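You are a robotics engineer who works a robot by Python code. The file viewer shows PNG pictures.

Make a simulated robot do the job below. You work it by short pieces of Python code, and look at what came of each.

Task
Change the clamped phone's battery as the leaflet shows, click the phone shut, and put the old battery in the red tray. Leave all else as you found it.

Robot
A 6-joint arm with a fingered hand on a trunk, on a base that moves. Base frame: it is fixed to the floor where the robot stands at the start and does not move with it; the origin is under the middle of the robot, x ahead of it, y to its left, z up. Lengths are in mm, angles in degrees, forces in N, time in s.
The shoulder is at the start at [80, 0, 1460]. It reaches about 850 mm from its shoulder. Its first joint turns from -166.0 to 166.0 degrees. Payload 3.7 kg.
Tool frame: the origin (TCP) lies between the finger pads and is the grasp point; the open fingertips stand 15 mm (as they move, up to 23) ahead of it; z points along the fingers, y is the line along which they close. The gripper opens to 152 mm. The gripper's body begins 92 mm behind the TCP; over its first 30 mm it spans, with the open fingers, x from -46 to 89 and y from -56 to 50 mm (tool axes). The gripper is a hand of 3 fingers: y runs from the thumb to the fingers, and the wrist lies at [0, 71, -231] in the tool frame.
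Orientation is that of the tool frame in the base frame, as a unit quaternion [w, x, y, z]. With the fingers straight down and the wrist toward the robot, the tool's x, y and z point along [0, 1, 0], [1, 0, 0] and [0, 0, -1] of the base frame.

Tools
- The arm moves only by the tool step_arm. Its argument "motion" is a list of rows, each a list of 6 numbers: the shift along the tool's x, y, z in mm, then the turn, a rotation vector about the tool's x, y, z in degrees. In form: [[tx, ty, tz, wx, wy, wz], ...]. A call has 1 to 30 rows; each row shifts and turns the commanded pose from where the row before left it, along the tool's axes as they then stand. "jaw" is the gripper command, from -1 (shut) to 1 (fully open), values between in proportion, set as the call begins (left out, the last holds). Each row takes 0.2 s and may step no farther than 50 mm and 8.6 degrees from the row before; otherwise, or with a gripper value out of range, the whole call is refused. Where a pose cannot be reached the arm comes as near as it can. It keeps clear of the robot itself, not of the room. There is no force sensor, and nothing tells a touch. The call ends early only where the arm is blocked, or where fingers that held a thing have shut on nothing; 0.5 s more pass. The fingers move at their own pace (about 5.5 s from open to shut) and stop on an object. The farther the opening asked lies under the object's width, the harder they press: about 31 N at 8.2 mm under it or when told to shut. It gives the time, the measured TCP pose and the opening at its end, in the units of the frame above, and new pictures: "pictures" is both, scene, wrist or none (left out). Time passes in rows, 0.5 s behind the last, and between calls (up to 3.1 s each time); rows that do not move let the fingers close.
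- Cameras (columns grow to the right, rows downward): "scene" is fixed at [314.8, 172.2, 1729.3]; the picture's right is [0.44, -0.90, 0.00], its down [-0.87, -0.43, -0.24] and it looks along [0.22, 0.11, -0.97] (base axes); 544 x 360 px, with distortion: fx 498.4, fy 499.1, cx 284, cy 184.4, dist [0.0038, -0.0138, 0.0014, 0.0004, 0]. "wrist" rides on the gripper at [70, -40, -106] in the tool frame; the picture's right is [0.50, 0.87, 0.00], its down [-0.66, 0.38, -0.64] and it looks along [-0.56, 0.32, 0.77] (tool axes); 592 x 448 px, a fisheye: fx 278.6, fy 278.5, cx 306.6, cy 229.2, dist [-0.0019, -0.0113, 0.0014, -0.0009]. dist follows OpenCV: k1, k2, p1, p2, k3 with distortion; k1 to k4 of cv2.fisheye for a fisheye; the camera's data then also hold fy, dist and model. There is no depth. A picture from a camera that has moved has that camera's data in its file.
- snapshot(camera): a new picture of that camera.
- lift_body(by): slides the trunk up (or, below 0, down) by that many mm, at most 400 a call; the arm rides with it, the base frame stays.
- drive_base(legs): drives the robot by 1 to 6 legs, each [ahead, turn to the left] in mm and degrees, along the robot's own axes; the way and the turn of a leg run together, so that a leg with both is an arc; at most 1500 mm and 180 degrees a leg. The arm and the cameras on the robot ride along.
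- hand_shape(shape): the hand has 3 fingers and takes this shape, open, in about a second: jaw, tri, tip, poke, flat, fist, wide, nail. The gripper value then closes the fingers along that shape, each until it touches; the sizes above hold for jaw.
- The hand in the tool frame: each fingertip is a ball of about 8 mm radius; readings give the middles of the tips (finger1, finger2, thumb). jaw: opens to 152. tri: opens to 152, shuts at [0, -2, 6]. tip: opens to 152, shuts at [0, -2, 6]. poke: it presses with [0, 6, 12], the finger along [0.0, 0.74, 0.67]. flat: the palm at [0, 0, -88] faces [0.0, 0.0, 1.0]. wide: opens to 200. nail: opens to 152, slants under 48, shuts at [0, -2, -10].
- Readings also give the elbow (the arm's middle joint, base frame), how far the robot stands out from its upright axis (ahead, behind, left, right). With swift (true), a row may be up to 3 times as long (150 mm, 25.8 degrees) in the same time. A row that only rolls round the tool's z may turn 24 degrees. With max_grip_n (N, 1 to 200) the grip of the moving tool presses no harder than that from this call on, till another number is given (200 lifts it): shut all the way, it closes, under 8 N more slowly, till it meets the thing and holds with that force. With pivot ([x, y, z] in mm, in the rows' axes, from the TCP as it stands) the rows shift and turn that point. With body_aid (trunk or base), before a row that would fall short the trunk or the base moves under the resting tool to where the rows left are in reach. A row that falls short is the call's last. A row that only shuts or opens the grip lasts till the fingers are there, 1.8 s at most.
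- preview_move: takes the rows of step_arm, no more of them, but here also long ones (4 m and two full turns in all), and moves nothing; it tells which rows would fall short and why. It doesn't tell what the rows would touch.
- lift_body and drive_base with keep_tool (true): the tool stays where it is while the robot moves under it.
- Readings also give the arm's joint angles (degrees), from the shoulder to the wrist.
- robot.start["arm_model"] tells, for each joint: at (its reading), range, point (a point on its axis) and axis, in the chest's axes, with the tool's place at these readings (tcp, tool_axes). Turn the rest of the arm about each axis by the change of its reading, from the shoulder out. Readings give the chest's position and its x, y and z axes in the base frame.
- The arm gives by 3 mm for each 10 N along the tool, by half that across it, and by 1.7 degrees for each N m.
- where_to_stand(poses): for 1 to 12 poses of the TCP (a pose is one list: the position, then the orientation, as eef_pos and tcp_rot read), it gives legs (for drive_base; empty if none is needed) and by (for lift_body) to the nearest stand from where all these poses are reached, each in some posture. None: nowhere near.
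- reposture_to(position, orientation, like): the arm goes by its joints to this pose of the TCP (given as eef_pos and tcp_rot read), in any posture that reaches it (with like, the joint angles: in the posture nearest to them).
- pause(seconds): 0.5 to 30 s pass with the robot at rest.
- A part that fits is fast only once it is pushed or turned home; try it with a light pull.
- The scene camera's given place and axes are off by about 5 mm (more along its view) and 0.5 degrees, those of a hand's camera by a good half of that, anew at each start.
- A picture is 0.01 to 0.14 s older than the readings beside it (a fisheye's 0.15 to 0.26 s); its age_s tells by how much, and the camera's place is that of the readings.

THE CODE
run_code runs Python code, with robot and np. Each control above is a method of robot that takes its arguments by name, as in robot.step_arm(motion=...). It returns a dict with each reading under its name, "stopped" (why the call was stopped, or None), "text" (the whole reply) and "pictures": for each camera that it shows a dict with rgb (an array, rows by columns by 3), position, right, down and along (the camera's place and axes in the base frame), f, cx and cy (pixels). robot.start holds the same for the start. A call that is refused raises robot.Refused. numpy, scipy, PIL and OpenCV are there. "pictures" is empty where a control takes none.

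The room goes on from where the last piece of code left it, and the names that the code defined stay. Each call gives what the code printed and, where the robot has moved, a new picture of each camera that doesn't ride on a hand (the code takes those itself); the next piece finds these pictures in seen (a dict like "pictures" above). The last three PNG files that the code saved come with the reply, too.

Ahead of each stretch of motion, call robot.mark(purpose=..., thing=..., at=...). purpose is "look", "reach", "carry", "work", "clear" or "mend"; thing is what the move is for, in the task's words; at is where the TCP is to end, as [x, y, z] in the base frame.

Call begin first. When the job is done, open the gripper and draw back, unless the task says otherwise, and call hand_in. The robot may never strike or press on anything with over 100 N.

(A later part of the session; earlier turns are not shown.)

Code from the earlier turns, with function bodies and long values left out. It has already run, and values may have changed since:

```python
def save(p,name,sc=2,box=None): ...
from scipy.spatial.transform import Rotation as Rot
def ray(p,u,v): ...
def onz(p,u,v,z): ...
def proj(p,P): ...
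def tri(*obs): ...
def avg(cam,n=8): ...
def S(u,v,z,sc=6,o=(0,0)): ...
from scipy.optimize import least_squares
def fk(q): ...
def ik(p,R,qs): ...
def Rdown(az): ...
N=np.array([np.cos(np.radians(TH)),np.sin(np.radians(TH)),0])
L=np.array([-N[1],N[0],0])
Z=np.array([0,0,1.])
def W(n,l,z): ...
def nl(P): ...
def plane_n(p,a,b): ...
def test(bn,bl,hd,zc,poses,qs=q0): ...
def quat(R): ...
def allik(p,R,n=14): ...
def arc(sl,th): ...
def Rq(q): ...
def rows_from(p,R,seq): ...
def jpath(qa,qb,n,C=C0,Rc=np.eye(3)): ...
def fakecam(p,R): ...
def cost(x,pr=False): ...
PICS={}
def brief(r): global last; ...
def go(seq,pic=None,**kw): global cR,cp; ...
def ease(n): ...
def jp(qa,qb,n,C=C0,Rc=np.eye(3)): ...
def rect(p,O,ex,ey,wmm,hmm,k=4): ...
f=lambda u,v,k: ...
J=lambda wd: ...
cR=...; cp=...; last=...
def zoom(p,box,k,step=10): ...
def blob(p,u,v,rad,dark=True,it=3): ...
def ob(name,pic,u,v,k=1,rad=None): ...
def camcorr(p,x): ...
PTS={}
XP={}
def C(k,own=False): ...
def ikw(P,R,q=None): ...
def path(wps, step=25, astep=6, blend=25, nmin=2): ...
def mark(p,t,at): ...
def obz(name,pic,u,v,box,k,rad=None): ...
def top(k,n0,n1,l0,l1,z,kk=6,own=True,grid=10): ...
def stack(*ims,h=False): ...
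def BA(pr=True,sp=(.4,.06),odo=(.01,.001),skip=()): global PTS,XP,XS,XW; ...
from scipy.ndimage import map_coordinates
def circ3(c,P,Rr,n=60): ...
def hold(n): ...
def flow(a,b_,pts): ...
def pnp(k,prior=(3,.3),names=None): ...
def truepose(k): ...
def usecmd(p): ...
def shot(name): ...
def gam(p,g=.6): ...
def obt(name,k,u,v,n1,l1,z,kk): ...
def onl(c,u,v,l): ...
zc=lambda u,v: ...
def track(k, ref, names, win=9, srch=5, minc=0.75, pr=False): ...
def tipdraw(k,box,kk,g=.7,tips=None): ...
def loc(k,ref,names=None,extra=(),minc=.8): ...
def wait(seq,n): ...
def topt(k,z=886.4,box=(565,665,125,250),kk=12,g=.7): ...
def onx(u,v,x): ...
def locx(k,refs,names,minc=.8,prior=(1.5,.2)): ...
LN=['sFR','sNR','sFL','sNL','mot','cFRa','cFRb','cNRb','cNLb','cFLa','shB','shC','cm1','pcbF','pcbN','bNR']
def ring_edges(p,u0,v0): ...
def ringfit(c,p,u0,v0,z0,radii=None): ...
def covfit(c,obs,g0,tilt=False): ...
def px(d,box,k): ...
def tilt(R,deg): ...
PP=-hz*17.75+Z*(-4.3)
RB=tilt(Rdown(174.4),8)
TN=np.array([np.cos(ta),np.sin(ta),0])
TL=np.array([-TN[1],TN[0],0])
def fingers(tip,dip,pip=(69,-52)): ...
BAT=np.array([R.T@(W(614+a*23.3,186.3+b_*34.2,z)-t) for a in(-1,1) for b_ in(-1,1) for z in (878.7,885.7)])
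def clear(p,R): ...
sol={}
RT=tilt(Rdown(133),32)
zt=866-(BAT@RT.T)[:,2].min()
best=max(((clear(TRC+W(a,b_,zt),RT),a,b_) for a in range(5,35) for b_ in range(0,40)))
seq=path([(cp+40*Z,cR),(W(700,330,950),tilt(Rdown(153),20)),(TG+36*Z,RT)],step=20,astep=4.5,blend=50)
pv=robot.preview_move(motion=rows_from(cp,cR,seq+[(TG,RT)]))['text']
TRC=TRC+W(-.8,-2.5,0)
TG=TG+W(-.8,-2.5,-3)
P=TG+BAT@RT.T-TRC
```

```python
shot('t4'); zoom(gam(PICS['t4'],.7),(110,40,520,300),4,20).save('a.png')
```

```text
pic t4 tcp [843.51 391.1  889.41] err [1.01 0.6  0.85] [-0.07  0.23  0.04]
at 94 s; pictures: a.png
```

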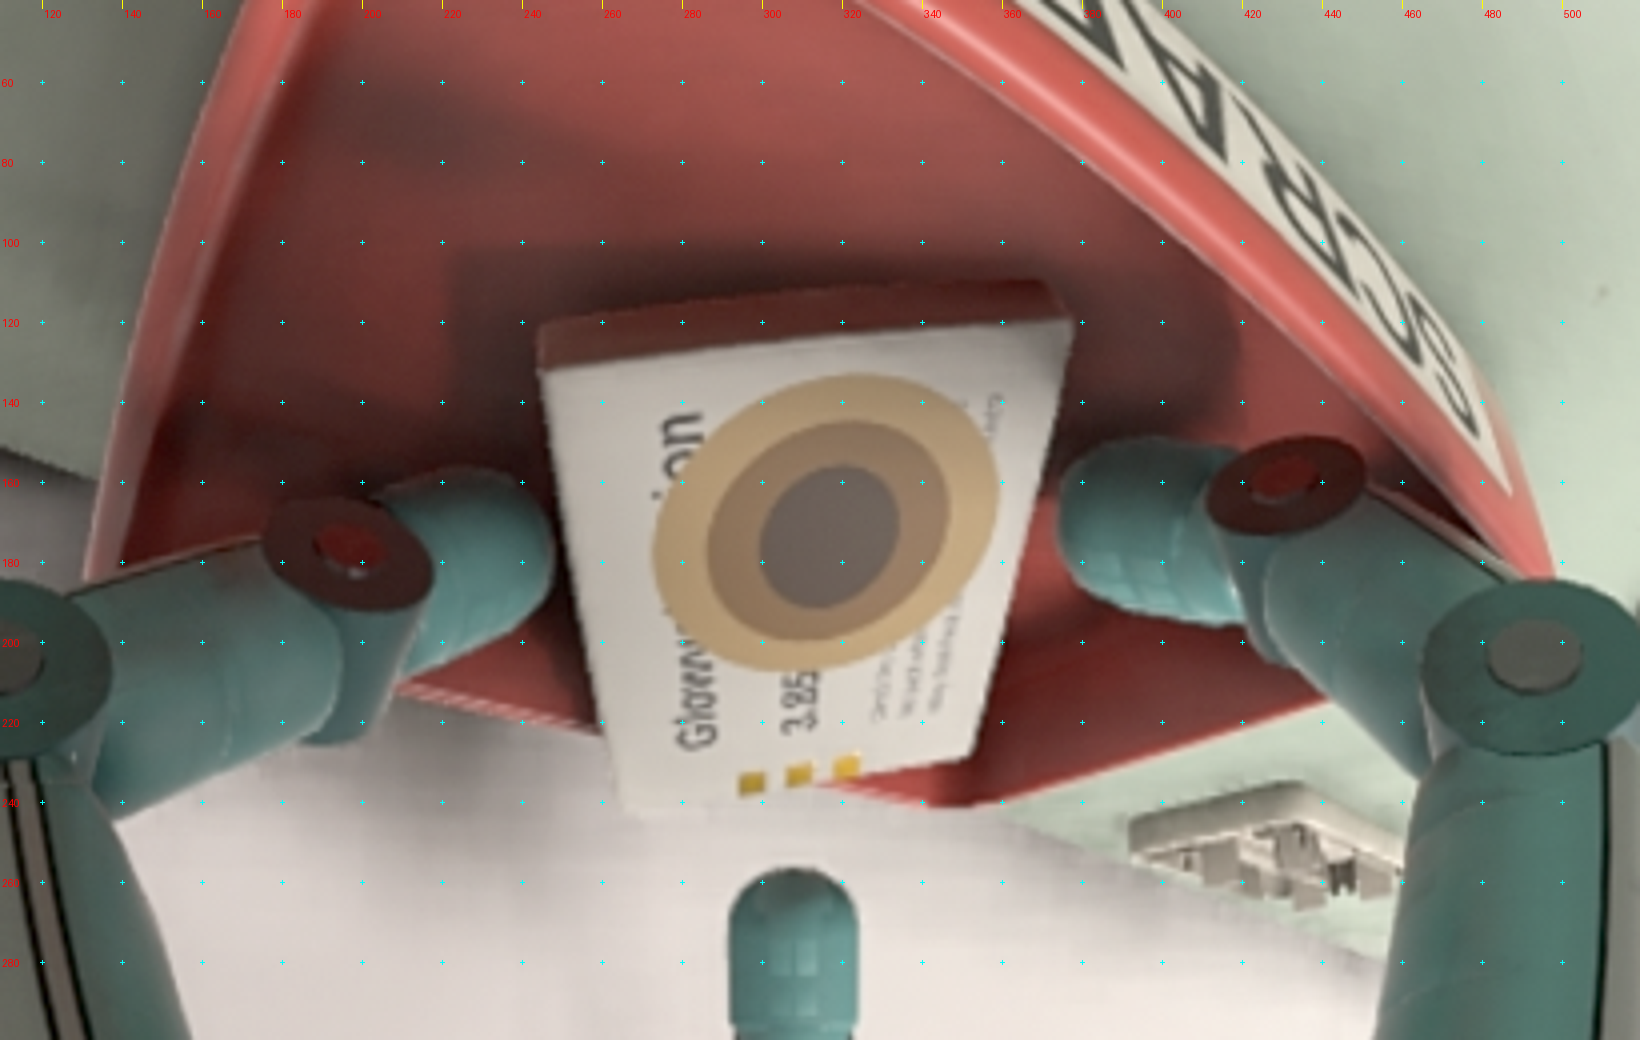

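```python
BM=np.array([[23.3,-34.2,0],[-23.3,-34.2,0],[23.3,34.2,0],[-23.3,34.2,0]])  # FR,NR,FL,NL in battery axes (x far, y toward contacts)
def batfit(c,uvs,p0,R0,idx=slice(None),M=None):
    M=BM[idx] if M is None else M
    fun=lambda x:(proj(c,(Rot.from_rotvec(x[3:]).as_matrix()@R0@M.T).T+x[:3])-uvs).ravel()
    r=least_squares(fun,np.r_[p0,0,0,0]); return r.x[:3],Rot.from_rotvec(r.x[3:]).as_matrix()@R0,np.abs(r.fun).max()
B0=np.array([N,L,Z]).T
uv=np.array(list(px(dict(a=(540,371),b=(1074,317),c=(622,815),d=(971,756)),(110,40),4).values()))
p,R,e=batfit(C('t4'),uv,TG,RT@RB.T@B0); print(e)
tr=lambda P:np.c_[(P-TRC)@TN,(P-TRC)@TL,P[:,2]]
print(tr(p+np.r_[BM,BM-7*Z]@R.T))
print('tips',tr(TG+np.array(last['fingertips'])@RT.T)); print('dips',tr(TG+fingers((40,1),(52,-22))[[5,17,29],:3]@RT.T))
for uv in [(105,560),(180,290),(275,10),(500,708),(1200,750),(1520,570),(1200,240),(920,15)]: print(tr(onz(C('t4'),*px({0:uv},(110,40),4)[0],890)[None]))
FS=fingers((40,1),(52,-22)); BAT0=BAT; BAT=np.zeros((8,3))
for dz in (0,3,6,10):
    print(dz,[[round(float(clear(TG+a*TN+b_*TL+dz*Z,RT)),0) for b_ in (-20,-10,0,5)] for a in (0,-5,-10,-15)])
```

```text
0.1788264435111273
[[ -0.61 -31.21 879.39]
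 [-25.7    7.01 870.34]
 [ 52.04   7.94 898.73]
 [ 26.95  46.15 889.68]
 [  1.79 -31.19 872.82]
 [-23.3    7.03 863.77]
 [ 54.44   7.96 892.15]
 [ 29.35  46.17 883.1 ]]
tips [[ -8.19  34.98 873.44]
 [ 53.2   36.62 909.53]
 [ 34.8  -21.32 878.21]]
dips [[-27.48  31.15 893.44]
 [ 52.4   35.83 934.77]
 [ 27.47 -40.21 893.44]]
[[ 33.05 -61.06 890.  ]]
[[ -9.78 -60.72 890.  ]]
[[-33.3  -61.34 890.  ]]
[[ 47.2  -12.11 890.  ]]
[[  5.08  69.2  890.  ]]
[[-48.64  47.86 890.  ]]
[[-48.73 -12.8  890.  ]]
[[-49.09 -35.38 890.  ]]
0 [[-6.0, -0.0, 4.0, 4.0], [-6.0, -0.0, 1.0, 1.0], [-6.0, -2.0, -2.0, -2.0], [-6.0, -4.0, -4.0, -4.0]]
3 [[-3.0, 2.0, 4.0, 4.0], [-3.0, 2.0, 4.0, 4.0], [-3.0, 1.0, 1.0, 1.0], [-3.0, -2.0, -2.0, -2.0]]
6 [[-1.0, 4.0, 4.0, 4.0], [-1.0, 5.0, 6.0, 6.0], [-1.0, 3.0, 3.0, 3.0], [-1.0, 0.0, 0.0, 0.0]]
10 [[2.0, 4.0, 4.0, 4.0], [2.0, 8.0, 9.0, 9.0], [2.0, 6.0, 6.0, 6.0], [2.0, 4.0, 4.0, 4.0]]
at 94 s; pictures: none, as the robot has not moved
```

```python
BAT=BAT0; FS=np.r_[fingers((34,-8),(54.5,-20.5)),fingers((40,1),(52,-22))]; TRC=TRC-1*TN
def inside(p,R):
    P=p+BAT@R.T; lo=P[[0,4]]; d=(P[2]-P[0])*[1,1,0]; d/=np.linalg.norm(d); Q=tr(np.r_[lo,lo+68.4*d])
    return min((46-abs(Q[:,0])).min(),(61-abs(Q[:,1])).min())
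out=[]
for tl in (20,26,32):
    for az in (133,141,149,157):
        R=tilt(Rdown(az),tl); z0=863-(BAT@R.T)[:,2].min()
        for dz in range(0,20,2):
            ok=[(clear(TRC+W(a,b_,z0+dz),R),a,b_) for a in range(-6,28,2) for b_ in range(-10,40,2) if inside(TRC+W(a,b_,z0+dz),R)>=3.5]
            if ok and max(ok)[0]>=1.5:
                c_,a,b_=max(ok); p=TRC+W(a,b_,z0+dz); sol[tl,az]=(p,R); print(tl,az,'dz',dz,'mid height',round((p+BAT@R.T)[:,2].mean()-866.5),round(c_,1),nl(p-TG),round(ikw(p,R)[1],1)); break
```

```text
20 133 dz 12 mid height 19 2.1 [-13.98   0.8    1.71] 13.6
20 141 dz 14 mid height 21 2.7 [-15.98   4.8    3.71] 8.4
20 149 dz 14 mid height 21 2.5 [-11.98 -15.2    3.71] 0.0
20 157 dz 14 mid height 21 2.5 [-15.98   2.8    3.71] 0.7
26 133 dz 12 mid height 22 2.7 [-15.98   2.8    6.97] 0.0
26 141 dz 12 mid height 22 2.1 [-15.98  -1.2    6.97] 0.0
26 149 dz 12 mid height 22 2.0 [-17.98   8.8    6.97] 0.0
26 157 dz 12 mid height 22 2.1 [-15.98   0.8    6.97] 0.0
32 133 dz 10 mid height 24 1.7 [-17.98   2.8   10.  ] 0.0
32 141 dz 10 mid height 24 1.5 [-13.98 -19.2   10.  ] 0.0
32 149 dz 12 mid height 26 2.9 [-17.98   0.8   12.  ] 0.0
32 157 dz 10 mid height 24 1.5 [-17.98   4.8   10.  ] 0.0
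at 94 s; pictures: none, as the robot has not moved
```

```python
T2,RT2=sol[26,133]
mark('mend','old battery',T2)
go(hold(1),'t5',jaw=J(42),max_grip_n=8); zoom(gam(PICS['t5'],.7),(110,40,520,300),3,1000).save('a.png')
```

```text
t 95.5 nl [844.   390.25 890.2 ] err [ 1.5  -0.25  1.64] [-0.1   0.19  0.07] grip 38.4 tips [[22.9, 14.0, -11.5], [-23.1, 12.3, -11.2], [-0.2, -30.2, -8.5]] q [-4.4, 42.8, 0.0, 25.6, -37.5, -58.2, -44.5] chest [249.7, 135.2, 1459.4] STOP stopped in row 1: the held thing left the tool; the commanded pose is now the measured one
time: 95.5
eef_pos: [612.3, 699.8, 890.2]
tcp_rot: [0.17, -0.353, 0.895, 0.215]
grip_width: 38.4
shape: nail
fingertips: [[22.9, 14.0, -11.5], [-23.1, 12.3, -11.2], [-0.2, -30.2, -8.5]]
joint angles: [-4.4, 42.8, 0.0, 25.6, -37.5, -58.2, -44.5]
elbow: [417.5, 427.7, 1233.8]
joints allow a turn about the tool's z of: [0.0, -80.0]
trunk travel left (down, up): [-820.0, 20.0]
robot x, y, heading: [252.7, 136.6, 57.2]
stands out: [718.0, 268.0, 304.0, 304.0]
chest position: [249.7, 135.2, 1459.4]
chest axes: [[0.5442, 0.839, 0.0], [-0.839, 0.5442, 0.0], [0.0, 0.0, 1.0]]
stopped in row 1: the held thing left the tool; the commanded pose is now the measured one
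   pic t5 tcp [843.74 391.36 889.38] err [1.24 0.86 0.82] [-0.06  0.18  0.05]
at 96 s; pictures: scene, a.png
```

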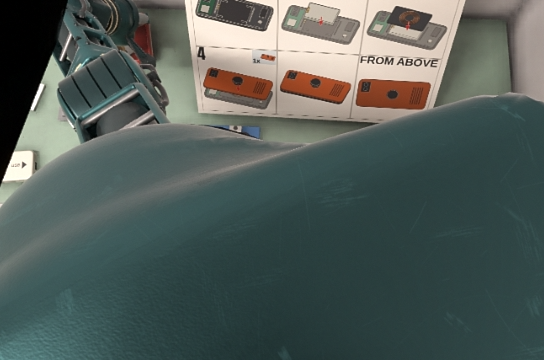

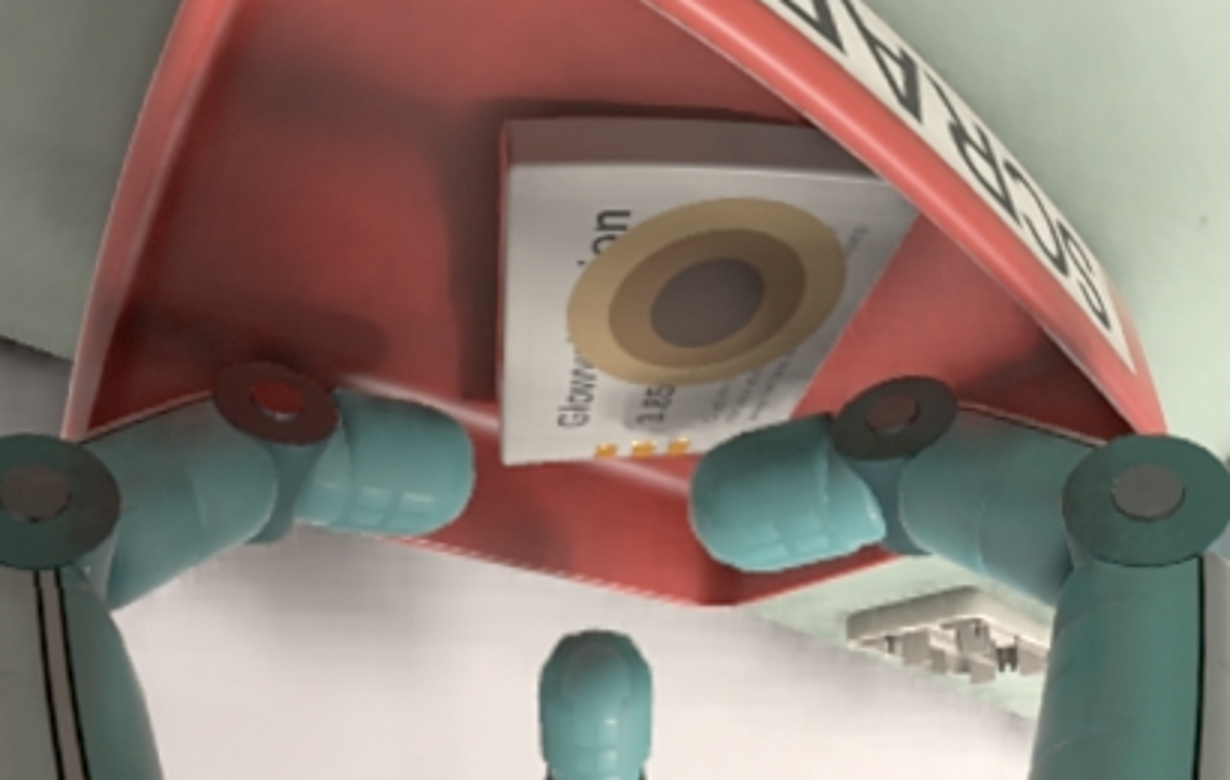

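```python
shot('t6'); print(flow('t5','t6',[(279,95),(278,194),(325,189)]))
uv=np.array(list(px(dict(a=(509,164),c=(503,464),k=(644,449),m=(710,301)),(110,40),3).values()))
M=np.array([BM[0],BM[2],[0,31.4,0],[-1.7,-9.2,0]])
p,R,e=batfit(C('t5'),uv,TG,RT@RB.T@B0,M=M); print(e); print(tr(p+BM@R.T))
stack(zoom(gam(PICS['t6'],.7),(110,40,520,300),2,1000),top('t6',750,880,290,450,870,4),h=True).save('a.png')
Q=np.array([PTS[n] for n in ('bFR','bNR','bFL','bNL')]); NB=Q.mean(0); d=(Q[2]+Q[3]-Q[0]-Q[1])/2; print(nl(NB),np.linalg.norm(d),np.degrees(np.arctan2(d[1],d[0]))-90,np.linalg.norm((Q[0]+Q[2]-Q[1]-Q[3])/2))
```

```text
pic t6 tcp [843.74 391.36 889.38] err [1.24 0.86 0.82] [-0.06  0.18  0.05]
[[ 0.1   0.1 ]
 [ 0.09 -0.07]
 [-0.21  0.  ]]
0.7585052247861768
[[-19.3  -30.5  877.75]
 [-43.69   8.72 871.58]
 [ 38.81   5.58 877.36]
 [ 14.42  44.8  871.19]]
[608.22 384.49 866.87] 67.42586500751625 10.76440744411478 45.96747966279945
at 96 s; pictures: a.png
```

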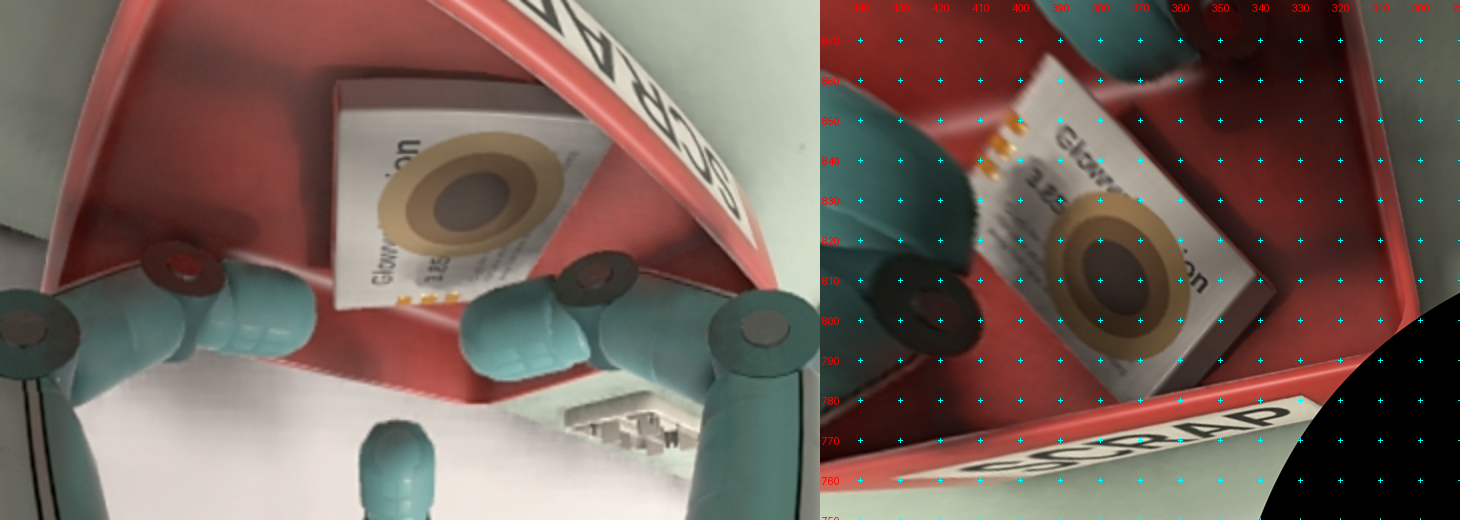

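```python
cp=cp+W(.4,0,.5)
mark('clear','old battery',cp+45*Z)
go(path([(cp+W(-4,0,45),cR)],step=14),'t7')
R2=tilt(Rdown(161),8); NBG=NB+W(-.5,-.3,13)-R2@PP
mark('reach','new battery',NBG-10*Z)
seq=path([(NBG+W(40,0,60),tilt(Rdown(158),10)),(NBG+25*Z,R2),(NBG,R2)],step=20,blend=30)
pv=robot.preview_move(motion=rows_from(cp,cR,seq+[(NBG-14*Z,R2)]))['text']; print(pv)
if 'every row' in pv:
    go(seq,'a1',jaw=J(58)); zoom(gam(PICS['a1'],.9),(110,20,510,400),4,20).save('a.png'); top('a1',560,660,330,440,867.3,10).save('b.png')
    zoom(gam(PICS['t7'],.7),(110,0,520,300),2,1000).save('c.png')
```

```text
t 96.8 nl [838.94 389.22 933.4 ] err [ 0.04 -1.28 -0.66] [-0.22  0.15  0.19] grip 41.0 tips [[24.9, 14.6, -10.5], [-24.7, 14.9, -9.6], [-0.2, -29.6, -10.6]] q [-4.7, 35.3, 0.0, 50.9, -32.9, -73.0, -55.5] chest [249.6, 135.2, 1459.3]  
   pic t7 tcp [839.26 390.58 933.98] err [ 0.36  0.08 -0.08] [-0.09  0.08  0.13]
every row is in reach
fingertips at the last pose, as now bent (base frame): [[375.0, 596.0, 873.0], [391.0, 643.0, 879.0], [425.0, 605.0, 873.0]]
t 100.1 nl [613.64 401.96 878.2 ] err [1.84 0.06 0.11] [0.04 0.11 0.15] grip 57.6 tips [[32.2, 17.8, -3.1], [-32.3, 18.8, -3.3], [0.0, -37.0, -3.1]] q [-26.9, 19.4, 0.0, 70.1, -36.3, -91.7, -75.1] chest [250.1, 135.5, 1460.1]  
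   pic a1 tcp [612.2  402.69 877.66] err [ 0.39  0.79 -0.42] [0.03 0.08 0.2 ]
at 100 s; pictures: scene, a.png, b.png, c.png
```

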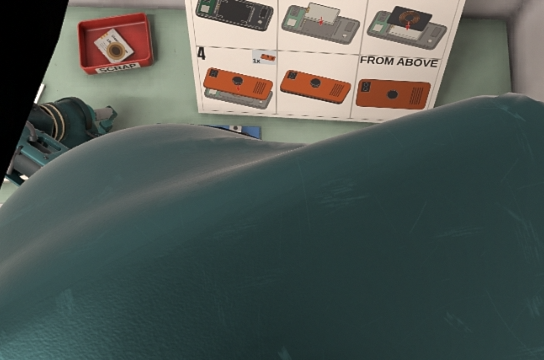

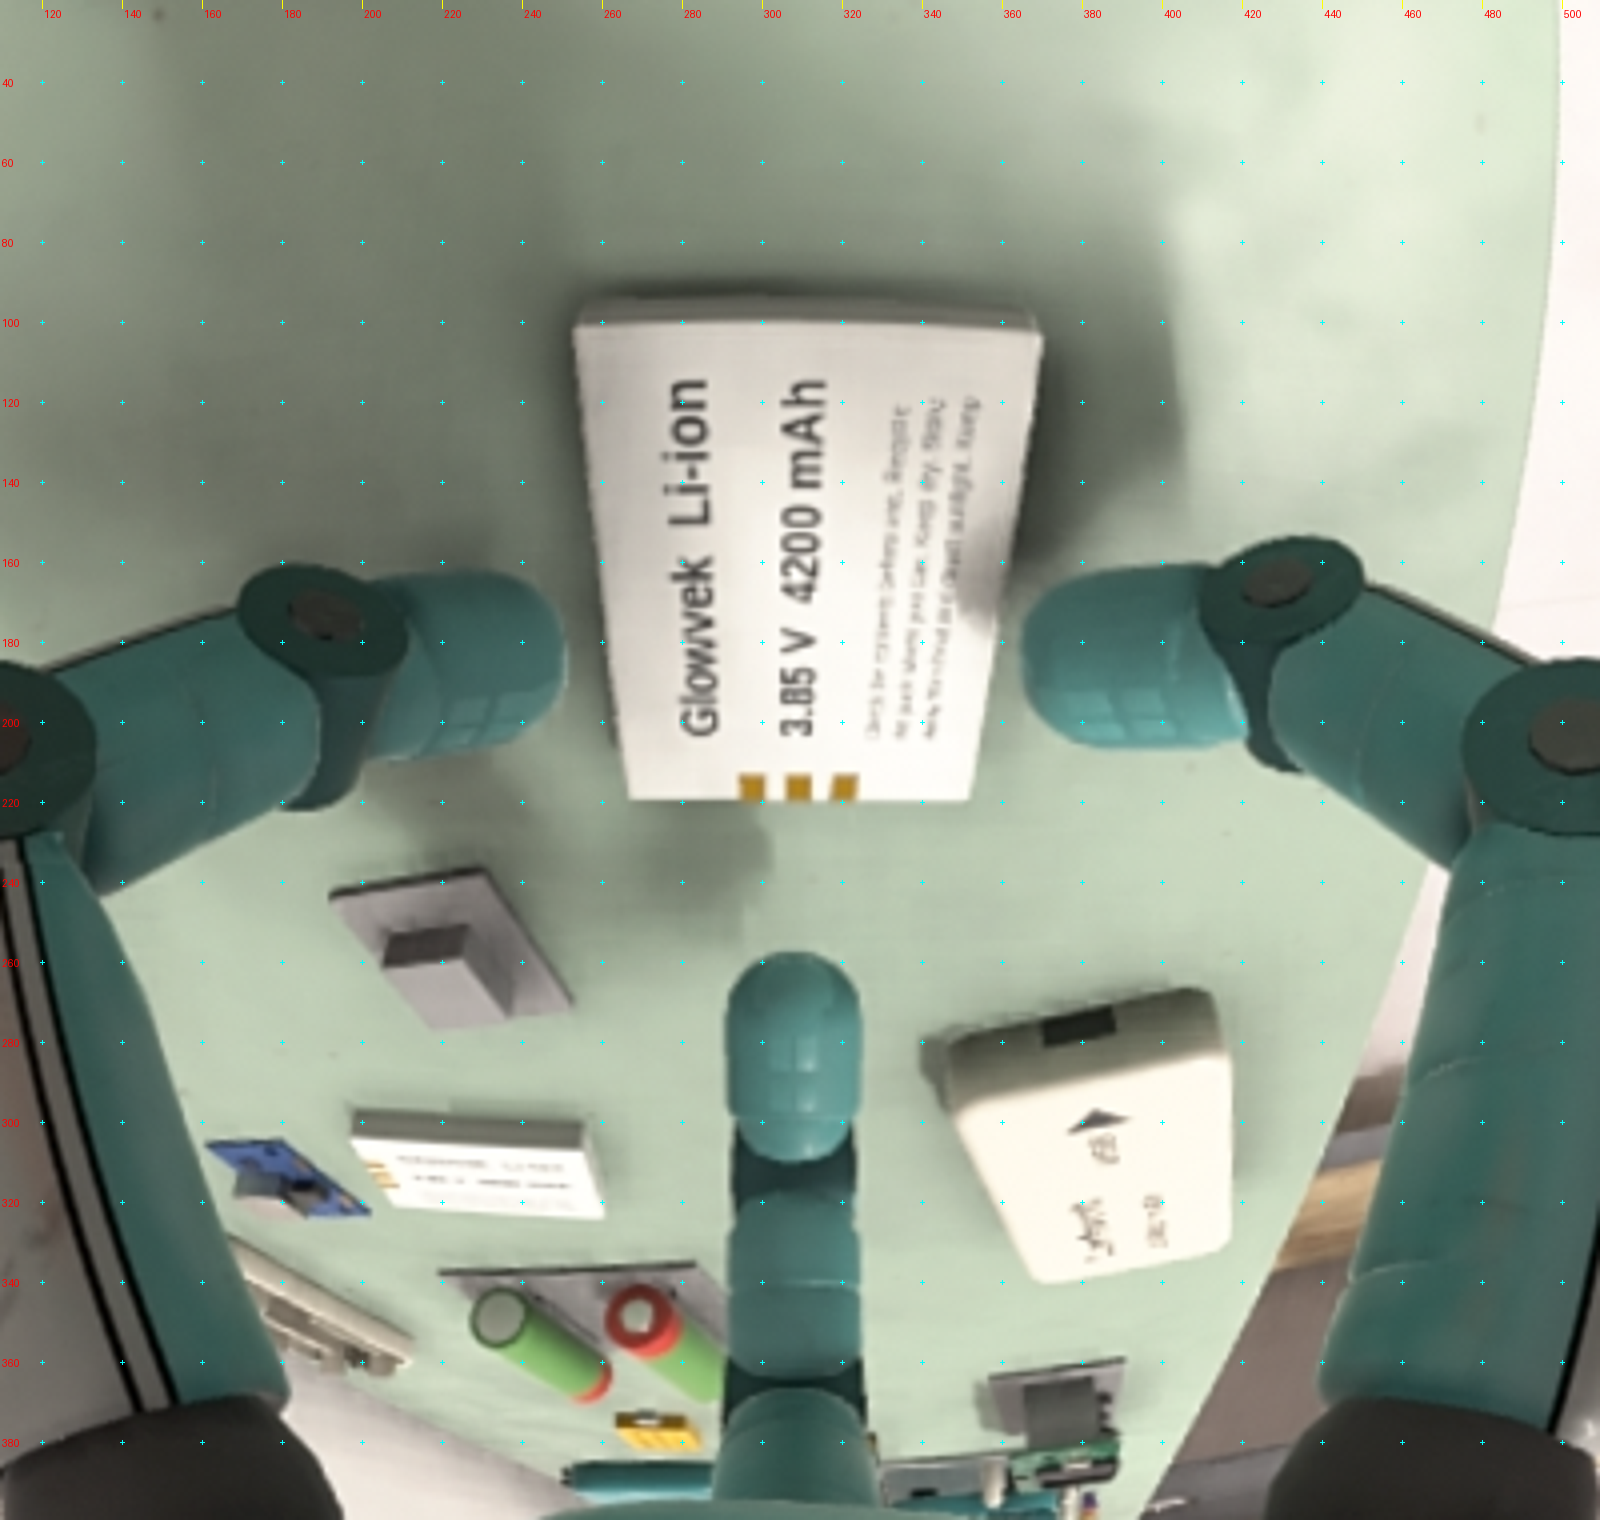

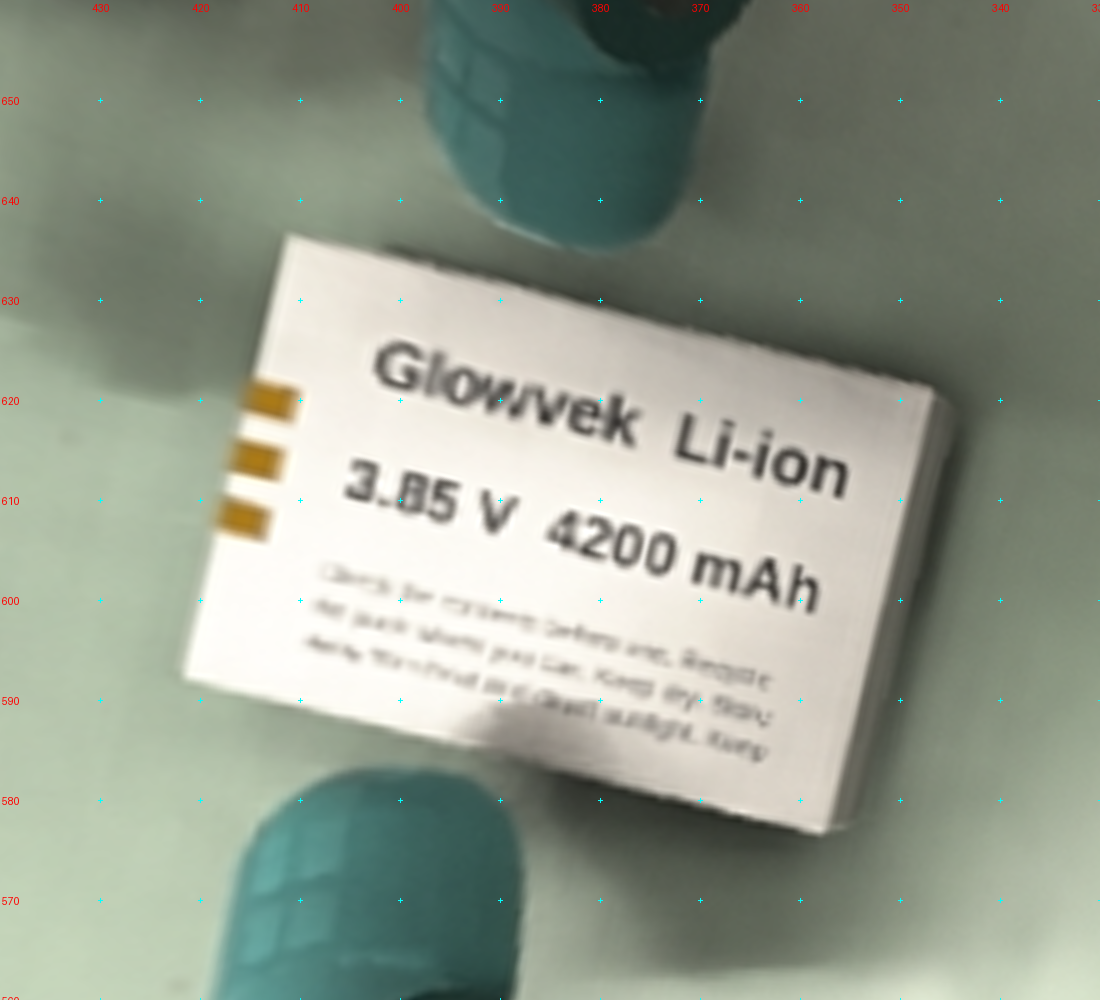

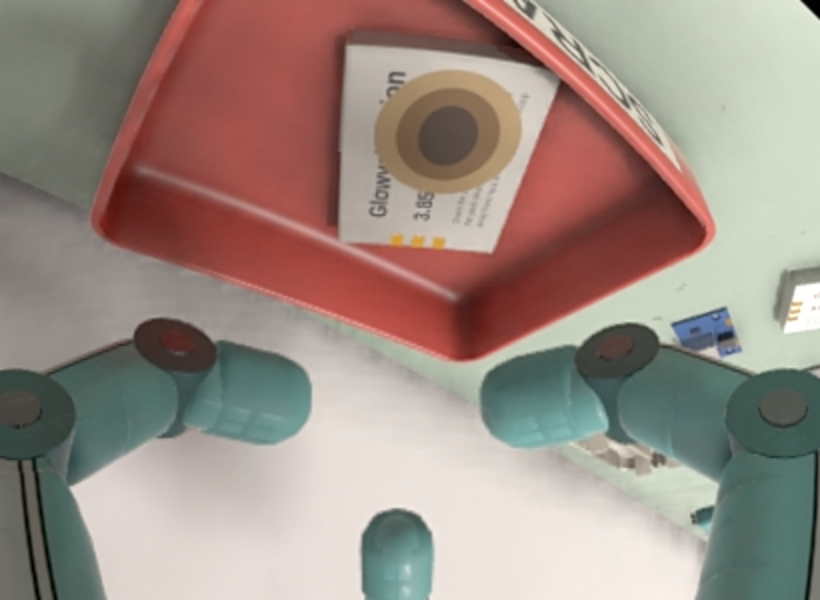

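```python
def edgepts(c,p,R,hw,hl,sides='FNRL',rng_=3,sign=1,ts=None):
    g=c['rgb'].astype(float); teal=(g[...,1]-g[...,0])>22; g=g[...,0]; out=[]
    for sd in sides:
        for t in (np.linspace(-.85,.85,18) if ts is None else ts):
            m,nn={'F':([hw,t*hl,0],[1,0,0]),'N':([-hw,t*hl,0],[-1,0,0]),'R':([t*hw,-hl,0],[0,-1,0]),'L':([t*hw,hl,0],[0,1,0])}[sd]
            if sd=='L' and abs(t*hw)<9.5: continue
            u=proj(c,p+R@np.array(m)); d=proj(c,p+R@(np.array(m)+nn))-u; d/=np.linalg.norm(d)
            ss=np.arange(-rng_-1,rng_+1.01,.25); xy=u+ss[:,None]*d
            if teal[xy[:,1].round().astype(int),xy[:,0].round().astype(int)].any(): continue
            v=map_coordinates(g,[xy[:,1],xy[:,0]],order=1); gr=sign*(v[:-8]-v[8:]); i=gr.argmax()
            if gr[i]<10: continue
            w_=np.clip(gr-gr[i]*.6,0,None)*(abs(np.arange(len(gr))-i)<7); out.append((sd,u+d*(w_@ss[4:-4])/w_.sum()))
    return out
def rectfit(c,p,R,hw,hl,free=(0,1,2,5),**kw):
    for it in range(3):
        E=edgepts(c,p,R,hw,hl,**kw); D=np.array([ray(c,*u)[1] for _,u in E]); sd=np.array([s_ for s_,_ in E]); o=c['position']
        def unp(y): x=np.zeros(8); x[list(free)]=y; return p+x[:3],Rot.from_rotvec(np.radians(x[3:6])).as_matrix()@R,hw+x[6],hl+x[7]
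        def fun(y):
            p_,R_,a,b_=unp(y); Q=(o+D*(((p_-o)@R_[:,2])/(D@R_[:,2]))[:,None]-p_)@R_
            return np.select([sd=='F',sd=='N',sd=='R',sd=='L'],[Q[:,0]-a,-Q[:,0]-a,-Q[:,1]-b_,Q[:,1]-b_])
        r=least_squares(fun,np.zeros(len(free)),loss='cauchy',f_scale=.15); p,R,hw,hl=unp(r.x)
    print('  rect',nl(p),'rot',nl(np.degrees(Rot.from_matrix(R@B0.T).as_rotvec())),'size',round(2*hw,2),round(2*hl,2),'n',{k:int((sd==k).sum()) for k in 'FNRL'},'res',np.median(abs(r.fun)).round(2))
    return p,R,hw,hl
for k in ('b1','b2','b5','b3'): OLD=rectfit(C(k,True),W(614,186.3,885.7),B0,23.3,34.2,free=(0,1,5,6,7))
uv=np.array(list(px(dict(a=(573,328),b=(1043,335),c=(628,800),d=(970,801)),(110,20),4).values()))
p,R,e=batfit(C('a1'),uv,NB,B0); print(nl(p),e)
Rz=lambda a:Rot.from_euler('z',a,degrees=True).as_matrix()
NEW=rectfit(C('a1'),p,Rz(-13.3)@B0,OLD[2],OLD[3],free=(0,1,2,3,4,5))
rectfit(C('a1'),W(606.7,384.4,867.3),Rz(-13.3)@B0,22.8,33.2,free=(0,1,5,6,7));
```

```text
rect [614.   186.53 885.7 ] rot [0.   0.   0.15] size 46.18 67.44 n {'F': 18, 'N': 18, 'R': 18, 'L': 10} res 0.04
  rect [614.02 186.62 885.7 ] rot [0.   0.   0.16] size 46.22 67.53 n {'F': 15, 'N': 15, 'R': 18, 'L': 10} res 0.04
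  rect [613.71 186.71 885.7 ] rot [0. 0. 0.] size 46.25 67.7 n {'F': 14, 'N': 8, 'R': 18, 'L': 7} res 0.03
  rect [614.02 186.66 885.7 ] rot [0.   0.   0.12] size 46.34 67.68 n {'F': 16, 'N': 16, 'R': 18, 'L': 10} res 0.05
[606.89 385.89 865.51] 0.48587892263867616
  rect [606.83 385.23 865.97] rot [ -0.47   0.13 -13.63] size 46.34 67.68 n {'F': 18, 'N': 18, 'R': 18, 'L': 10} res 0.03
  rect [606.61 384.22 867.3 ] rot [  0.     0.   -13.66] size 45.77 66.42 n {'F': 18, 'N': 18, 'R': 18, 'L': 10} res 0.03
at 100 s; pictures: none, as the robot has not moved
```

```python
R2=tilt(Rdown(174-13.65),8); ax=Rz(-13.65)@L
NBG=W(606.75,385.0,866.5)+18.4*ax
go(path([(NBG+7*Z,R2),(NBG+1.5*Z,R2)],step=3),'a2')
p,R,_,_=rectfit(C('a2'),NEW[0],NEW[1],23.1,33.75)
go(wait([(NBG-.5*Z,R2),(NBG-2.5*Z,R2)],10),'a3',jaw=-1,max_grip_n=12)
zoom(gam(PICS['a3'],.9),(150,60,470,310),4,1000).save('a.png')
```

```text
t 101.1 nl [611.76 403.13 869.5 ] err [0.66 0.25 1.5 ] [0.18 0.04 0.38] grip 57.6 tips [[32.2, 17.8, -3.1], [-32.3, 18.8, -3.3], [0.0, -37.0, -3.1]] q [-27.1, 20.0, 0.0, 67.2, -36.3, -90.2, -73.1] chest [250.2, 135.2, 1460.1]  
   pic a2 tcp [611.68 403.69 868.15] err [0.59 0.81 0.15] [ 0.06 -0.02  0.24]
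  rect [607.57 384.15 866.33] rot [ -0.47   0.13 -13.77] size 46.2 67.5 n {'F': 15, 'N': 18, 'R': 18, 'L': 10} res 0.04
t 104.0 nl [611.14 402.97 864.9 ] err [0.04 0.09 0.9 ] [0.04 0.14 0.32] grip 36.5 tips [[29.8, 16.6, -8.9], [0.2, -1.0, -16.2], [-0.9, -32.6, -8.3]] q [-27.1, 20.1, 0.0, 66.3, -36.2, -89.5, -72.7] chest [250.1, 135.3, 1460.0]  
   pic a3 tcp [611.85 404.03 864.42] err [0.75 1.15 0.42] [0.17 0.25 0.25]
at 104 s; pictures: scene, a.png
```

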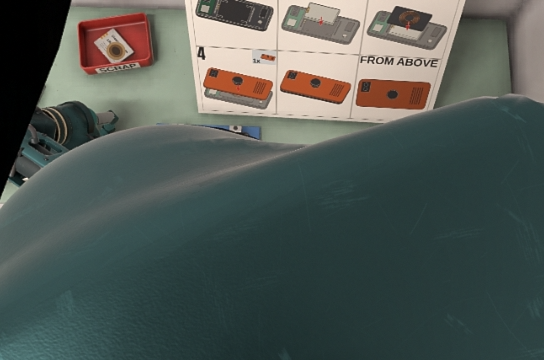

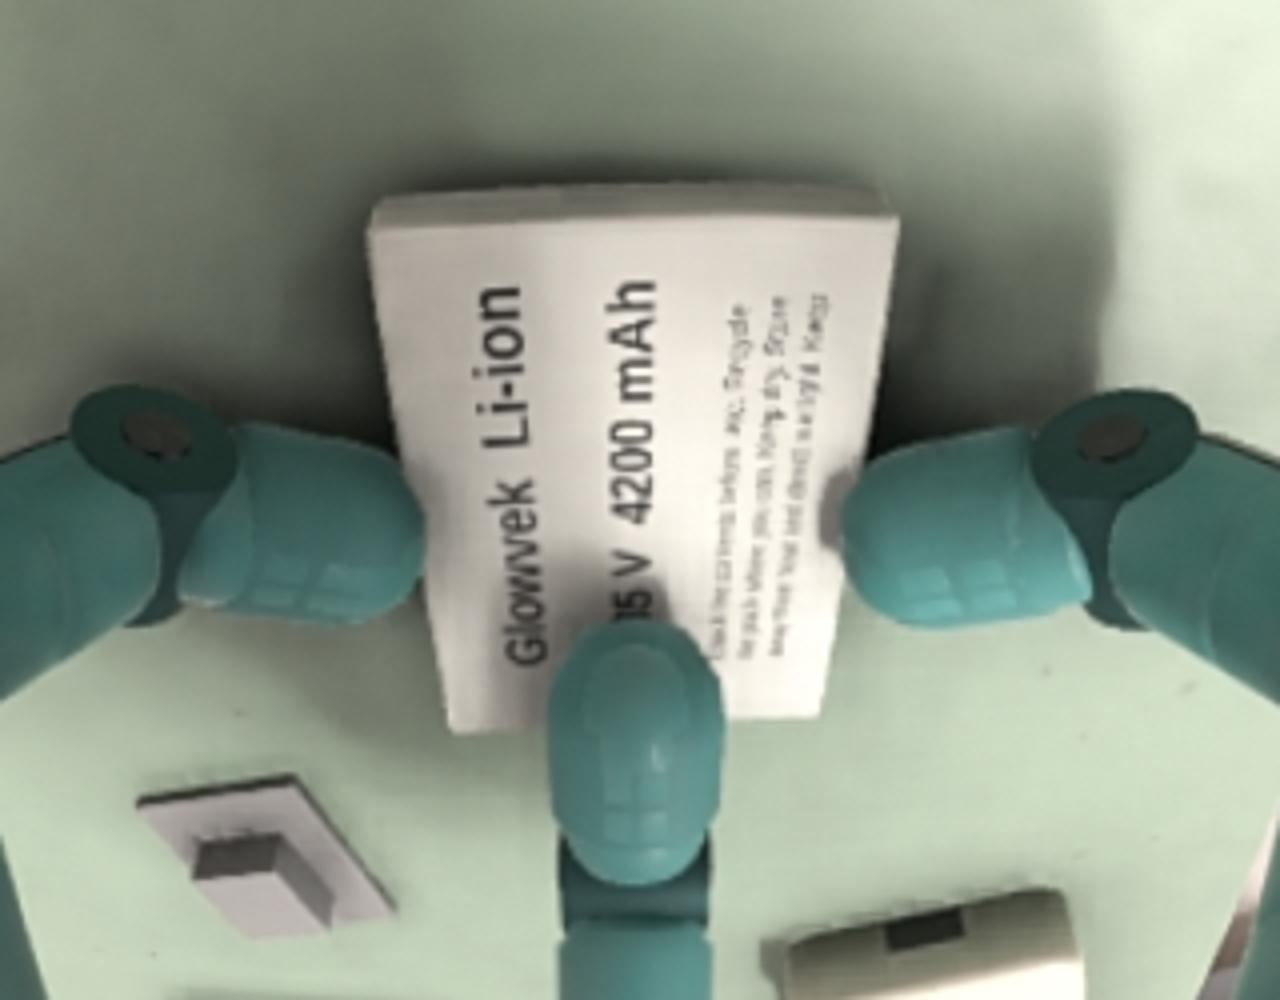

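```python
def inhand(k,g):
    t,R=truepose(k) if k in XP else (PICS[k]['cp'],PICS[k]['cR'])
    p,B,_,_=rectfit(C(k,True),t+R@g[0],R@g[1],23.12,33.78,free=(0,1,2,3,4,5)); return (R.T@(p-t),R.T@B),p,B
shot('a4')
uv=np.array(list(px(dict(a=(366,233),b=(900,219),c=(451,733),d=(819,716)),(150,60),4).values()))
p,R,e=batfit(C('a4'),uv,NB,B0)
G,p,B=inhand('a4',(cR.T@(p-cp),cR.T@R))
HOME=W(614.0,186.55,885.7); BH=Rz(.13)@B0
Rt=BH@G[1].T; Pt=HOME-Rt@G[0]; print(nl(Pt))
mark('carry','new battery',Pt)
seq=[(cp+2*Z,cR),(cp+6*Z,cR)]; c0=cp.copy(); cp=seq[-1][0]
seq+=path([(c0+62*Z,cR),(Pt+42*Z-N,Rt),(Pt+12*Z-N,Rt)],step=17,blend=25); cp=c0
pv=robot.preview_move(motion=rows_from(cp,cR,seq))['text']; print(pv)
if 'every row' in pv:
    go(seq,'i1'); locx('i1',['b9'],[LN]); G,p,B=inhand('i1',G); zoom(gam(PICS['i1'],.7),(150,40,470,310),5,1000).save('a.png')
```

```text
pic a4 tcp [611.85 404.03 864.42] err [0.75 1.15 0.42] [0.17 0.25 0.25]
  rect [606.58 384.96 867.84] rot [ -1.07  -2.87 -13.39] size 46.24 67.56 n {'F': 14, 'N': 12, 'R': 18, 'L': 6} res 0.05
[614.01 205.08 882.08]
every row is in reach
fingertips at the last pose, as now bent (base frame): [[458.0, 409.0, 903.0], [479.0, 434.0, 911.0], [512.0, 433.0, 899.0]]
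t 108.2 nl [615.78 204.41 894.6 ] err [ 2.77 -0.66  0.52] [-0.3   0.12  0.25] grip 36.9 tips [[29.5, 15.5, -9.9], [-3.8, 1.5, -14.0], [0.0, -34.8, -7.0]] q [0.0, -6.8, 0.0, 107.5, -27.3, -81.0, -115.2] chest [250.3, 135.4, 1460.1]  
   pic i1 tcp [615.28 205.2  893.83] err [ 2.28  0.12 -0.25] [-0.39  0.15  0.16]
i1 res {'sFR': 0.1, 'sFL': 0.3, 'sNL': 0.1, 'cFRa': 0.2, 'cFRb': 0.0, 'cNLb': 0.0, 'cFLa': 0.2, 'mot': 0.1, 'shC': 0.1, 'pcbN': 0.6}
  vision tcp [614.07 204.43 895.23] - cmd [ 1.06 -0.65  1.15] [-0.05  0.09  0.24] - reading [-1.21 -0.77  1.41]
  rect [615.   186.17 898.59] rot [-0.08  3.06 -0.13] size 46.24 67.56 n {'F': 13, 'N': 12, 'R': 18, 'L': 9} res 0.04
at 108 s; pictures: scene, a.png
```

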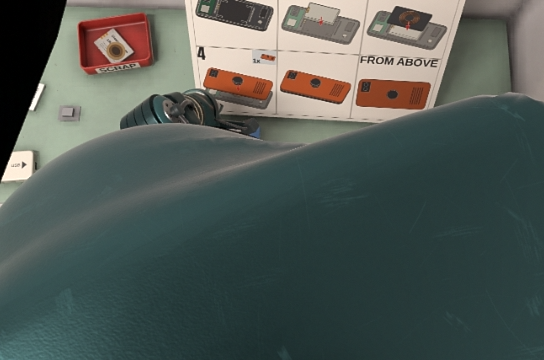

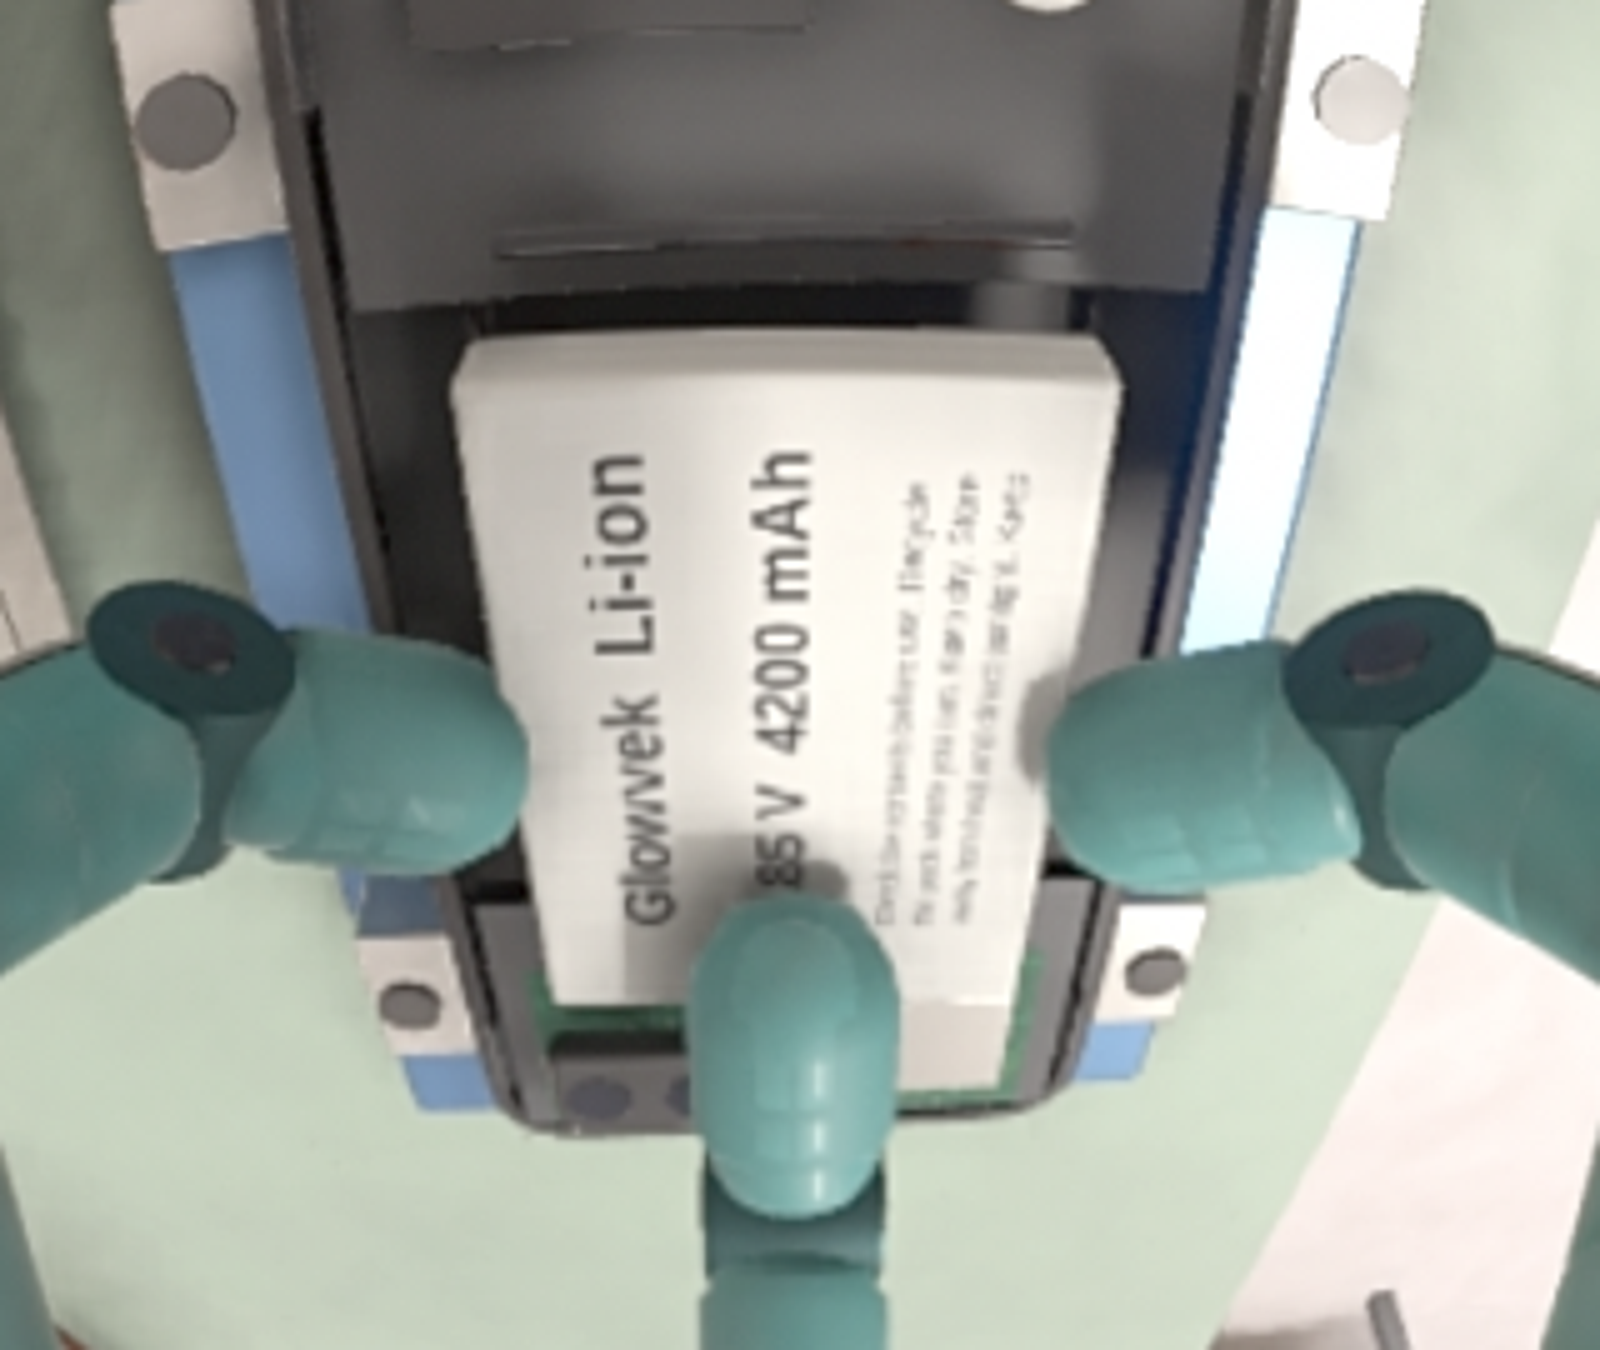

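```python
shot('i2'); locx('i2',['b9'],[LN]); G,p,B=inhand('i2',G)
def corr(p,B,pt,Bt):
    dR=Bt@B.T; return pt+dR@(cp-p),dR@cR
P2,R2_=corr(p,B,HOME+5.5*Z,BH)
go(path([(P2,R2_)],step=2.5),'i3'); locx('i3',['b7'],[LN]); G,p,B=inhand('i3',G); zoom(gam(PICS['i3'],.7),(150,40,470,310),4,1000).save('a.png')
```

```text
pic i2 tcp [615.28 205.2  893.83] err [ 2.28  0.12 -0.25] [-0.39  0.15  0.16]
i2 res {'sFR': 0.1, 'sFL': 0.3, 'sNL': 0.1, 'cFRa': 0.2, 'cFRb': 0.0, 'cNLb': 0.1, 'cFLa': 0.3, 'mot': 0.1, 'shC': 0.1, 'pcbN': 0.7}
  vision tcp [614.08 204.43 895.24] - cmd [ 1.07 -0.64  1.16] [-0.05  0.09  0.24] - reading [-1.21 -0.77  1.41]
  rect [615.   186.17 898.6 ] rot [-0.08  3.07 -0.13] size 46.24 67.56 n {'F': 13, 'N': 12, 'R': 18, 'L': 9} res 0.04
t 109.4 nl [612.63 205.7  887.9 ] err [0.47 0.25 1.29] [-0.23  0.09 -0.01] grip 36.9 tips [[29.5, 15.5, -9.9], [-3.8, 1.5, -14.0], [0.0, -34.8, -7.0]] q [-1.8, -8.8, 0.0, 107.4, -29.8, -77.4, -111.5] chest [250.3, 135.4, 1460.0]  
   pic i3 tcp [613.52 205.39 886.94] err [ 1.36 -0.06  0.33] [-0.26  0.22 -0.06]
i3 res {'sFR': 0.1, 'sNR': 0.3, 'sFL': 0.2, 'sNL': 0.1, 'cNRb': 0.1, 'cFRa': 0.0, 'cFRb': 0.4, 'cNLb': 0.2, 'cFLa': 0.2, 'mot': 0.2, 'cm1': 0.4, 'shB': 0.2, 'shC': 0.0}
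  vision tcp [612.75 205.01 886.5 ] - cmd [ 0.59 -0.44 -0.11] [-0.12  0.25 -0.09] - reading [-0.77 -0.38 -0.44]
  rect [613.44 186.5  890.03] rot [-0.15 -0.36 -0.27] size 46.24 67.56 n {'F': 13, 'N': 13, 'R': 18, 'L': 5} res 0.03
at 109 s; pictures: scene, a.png
```

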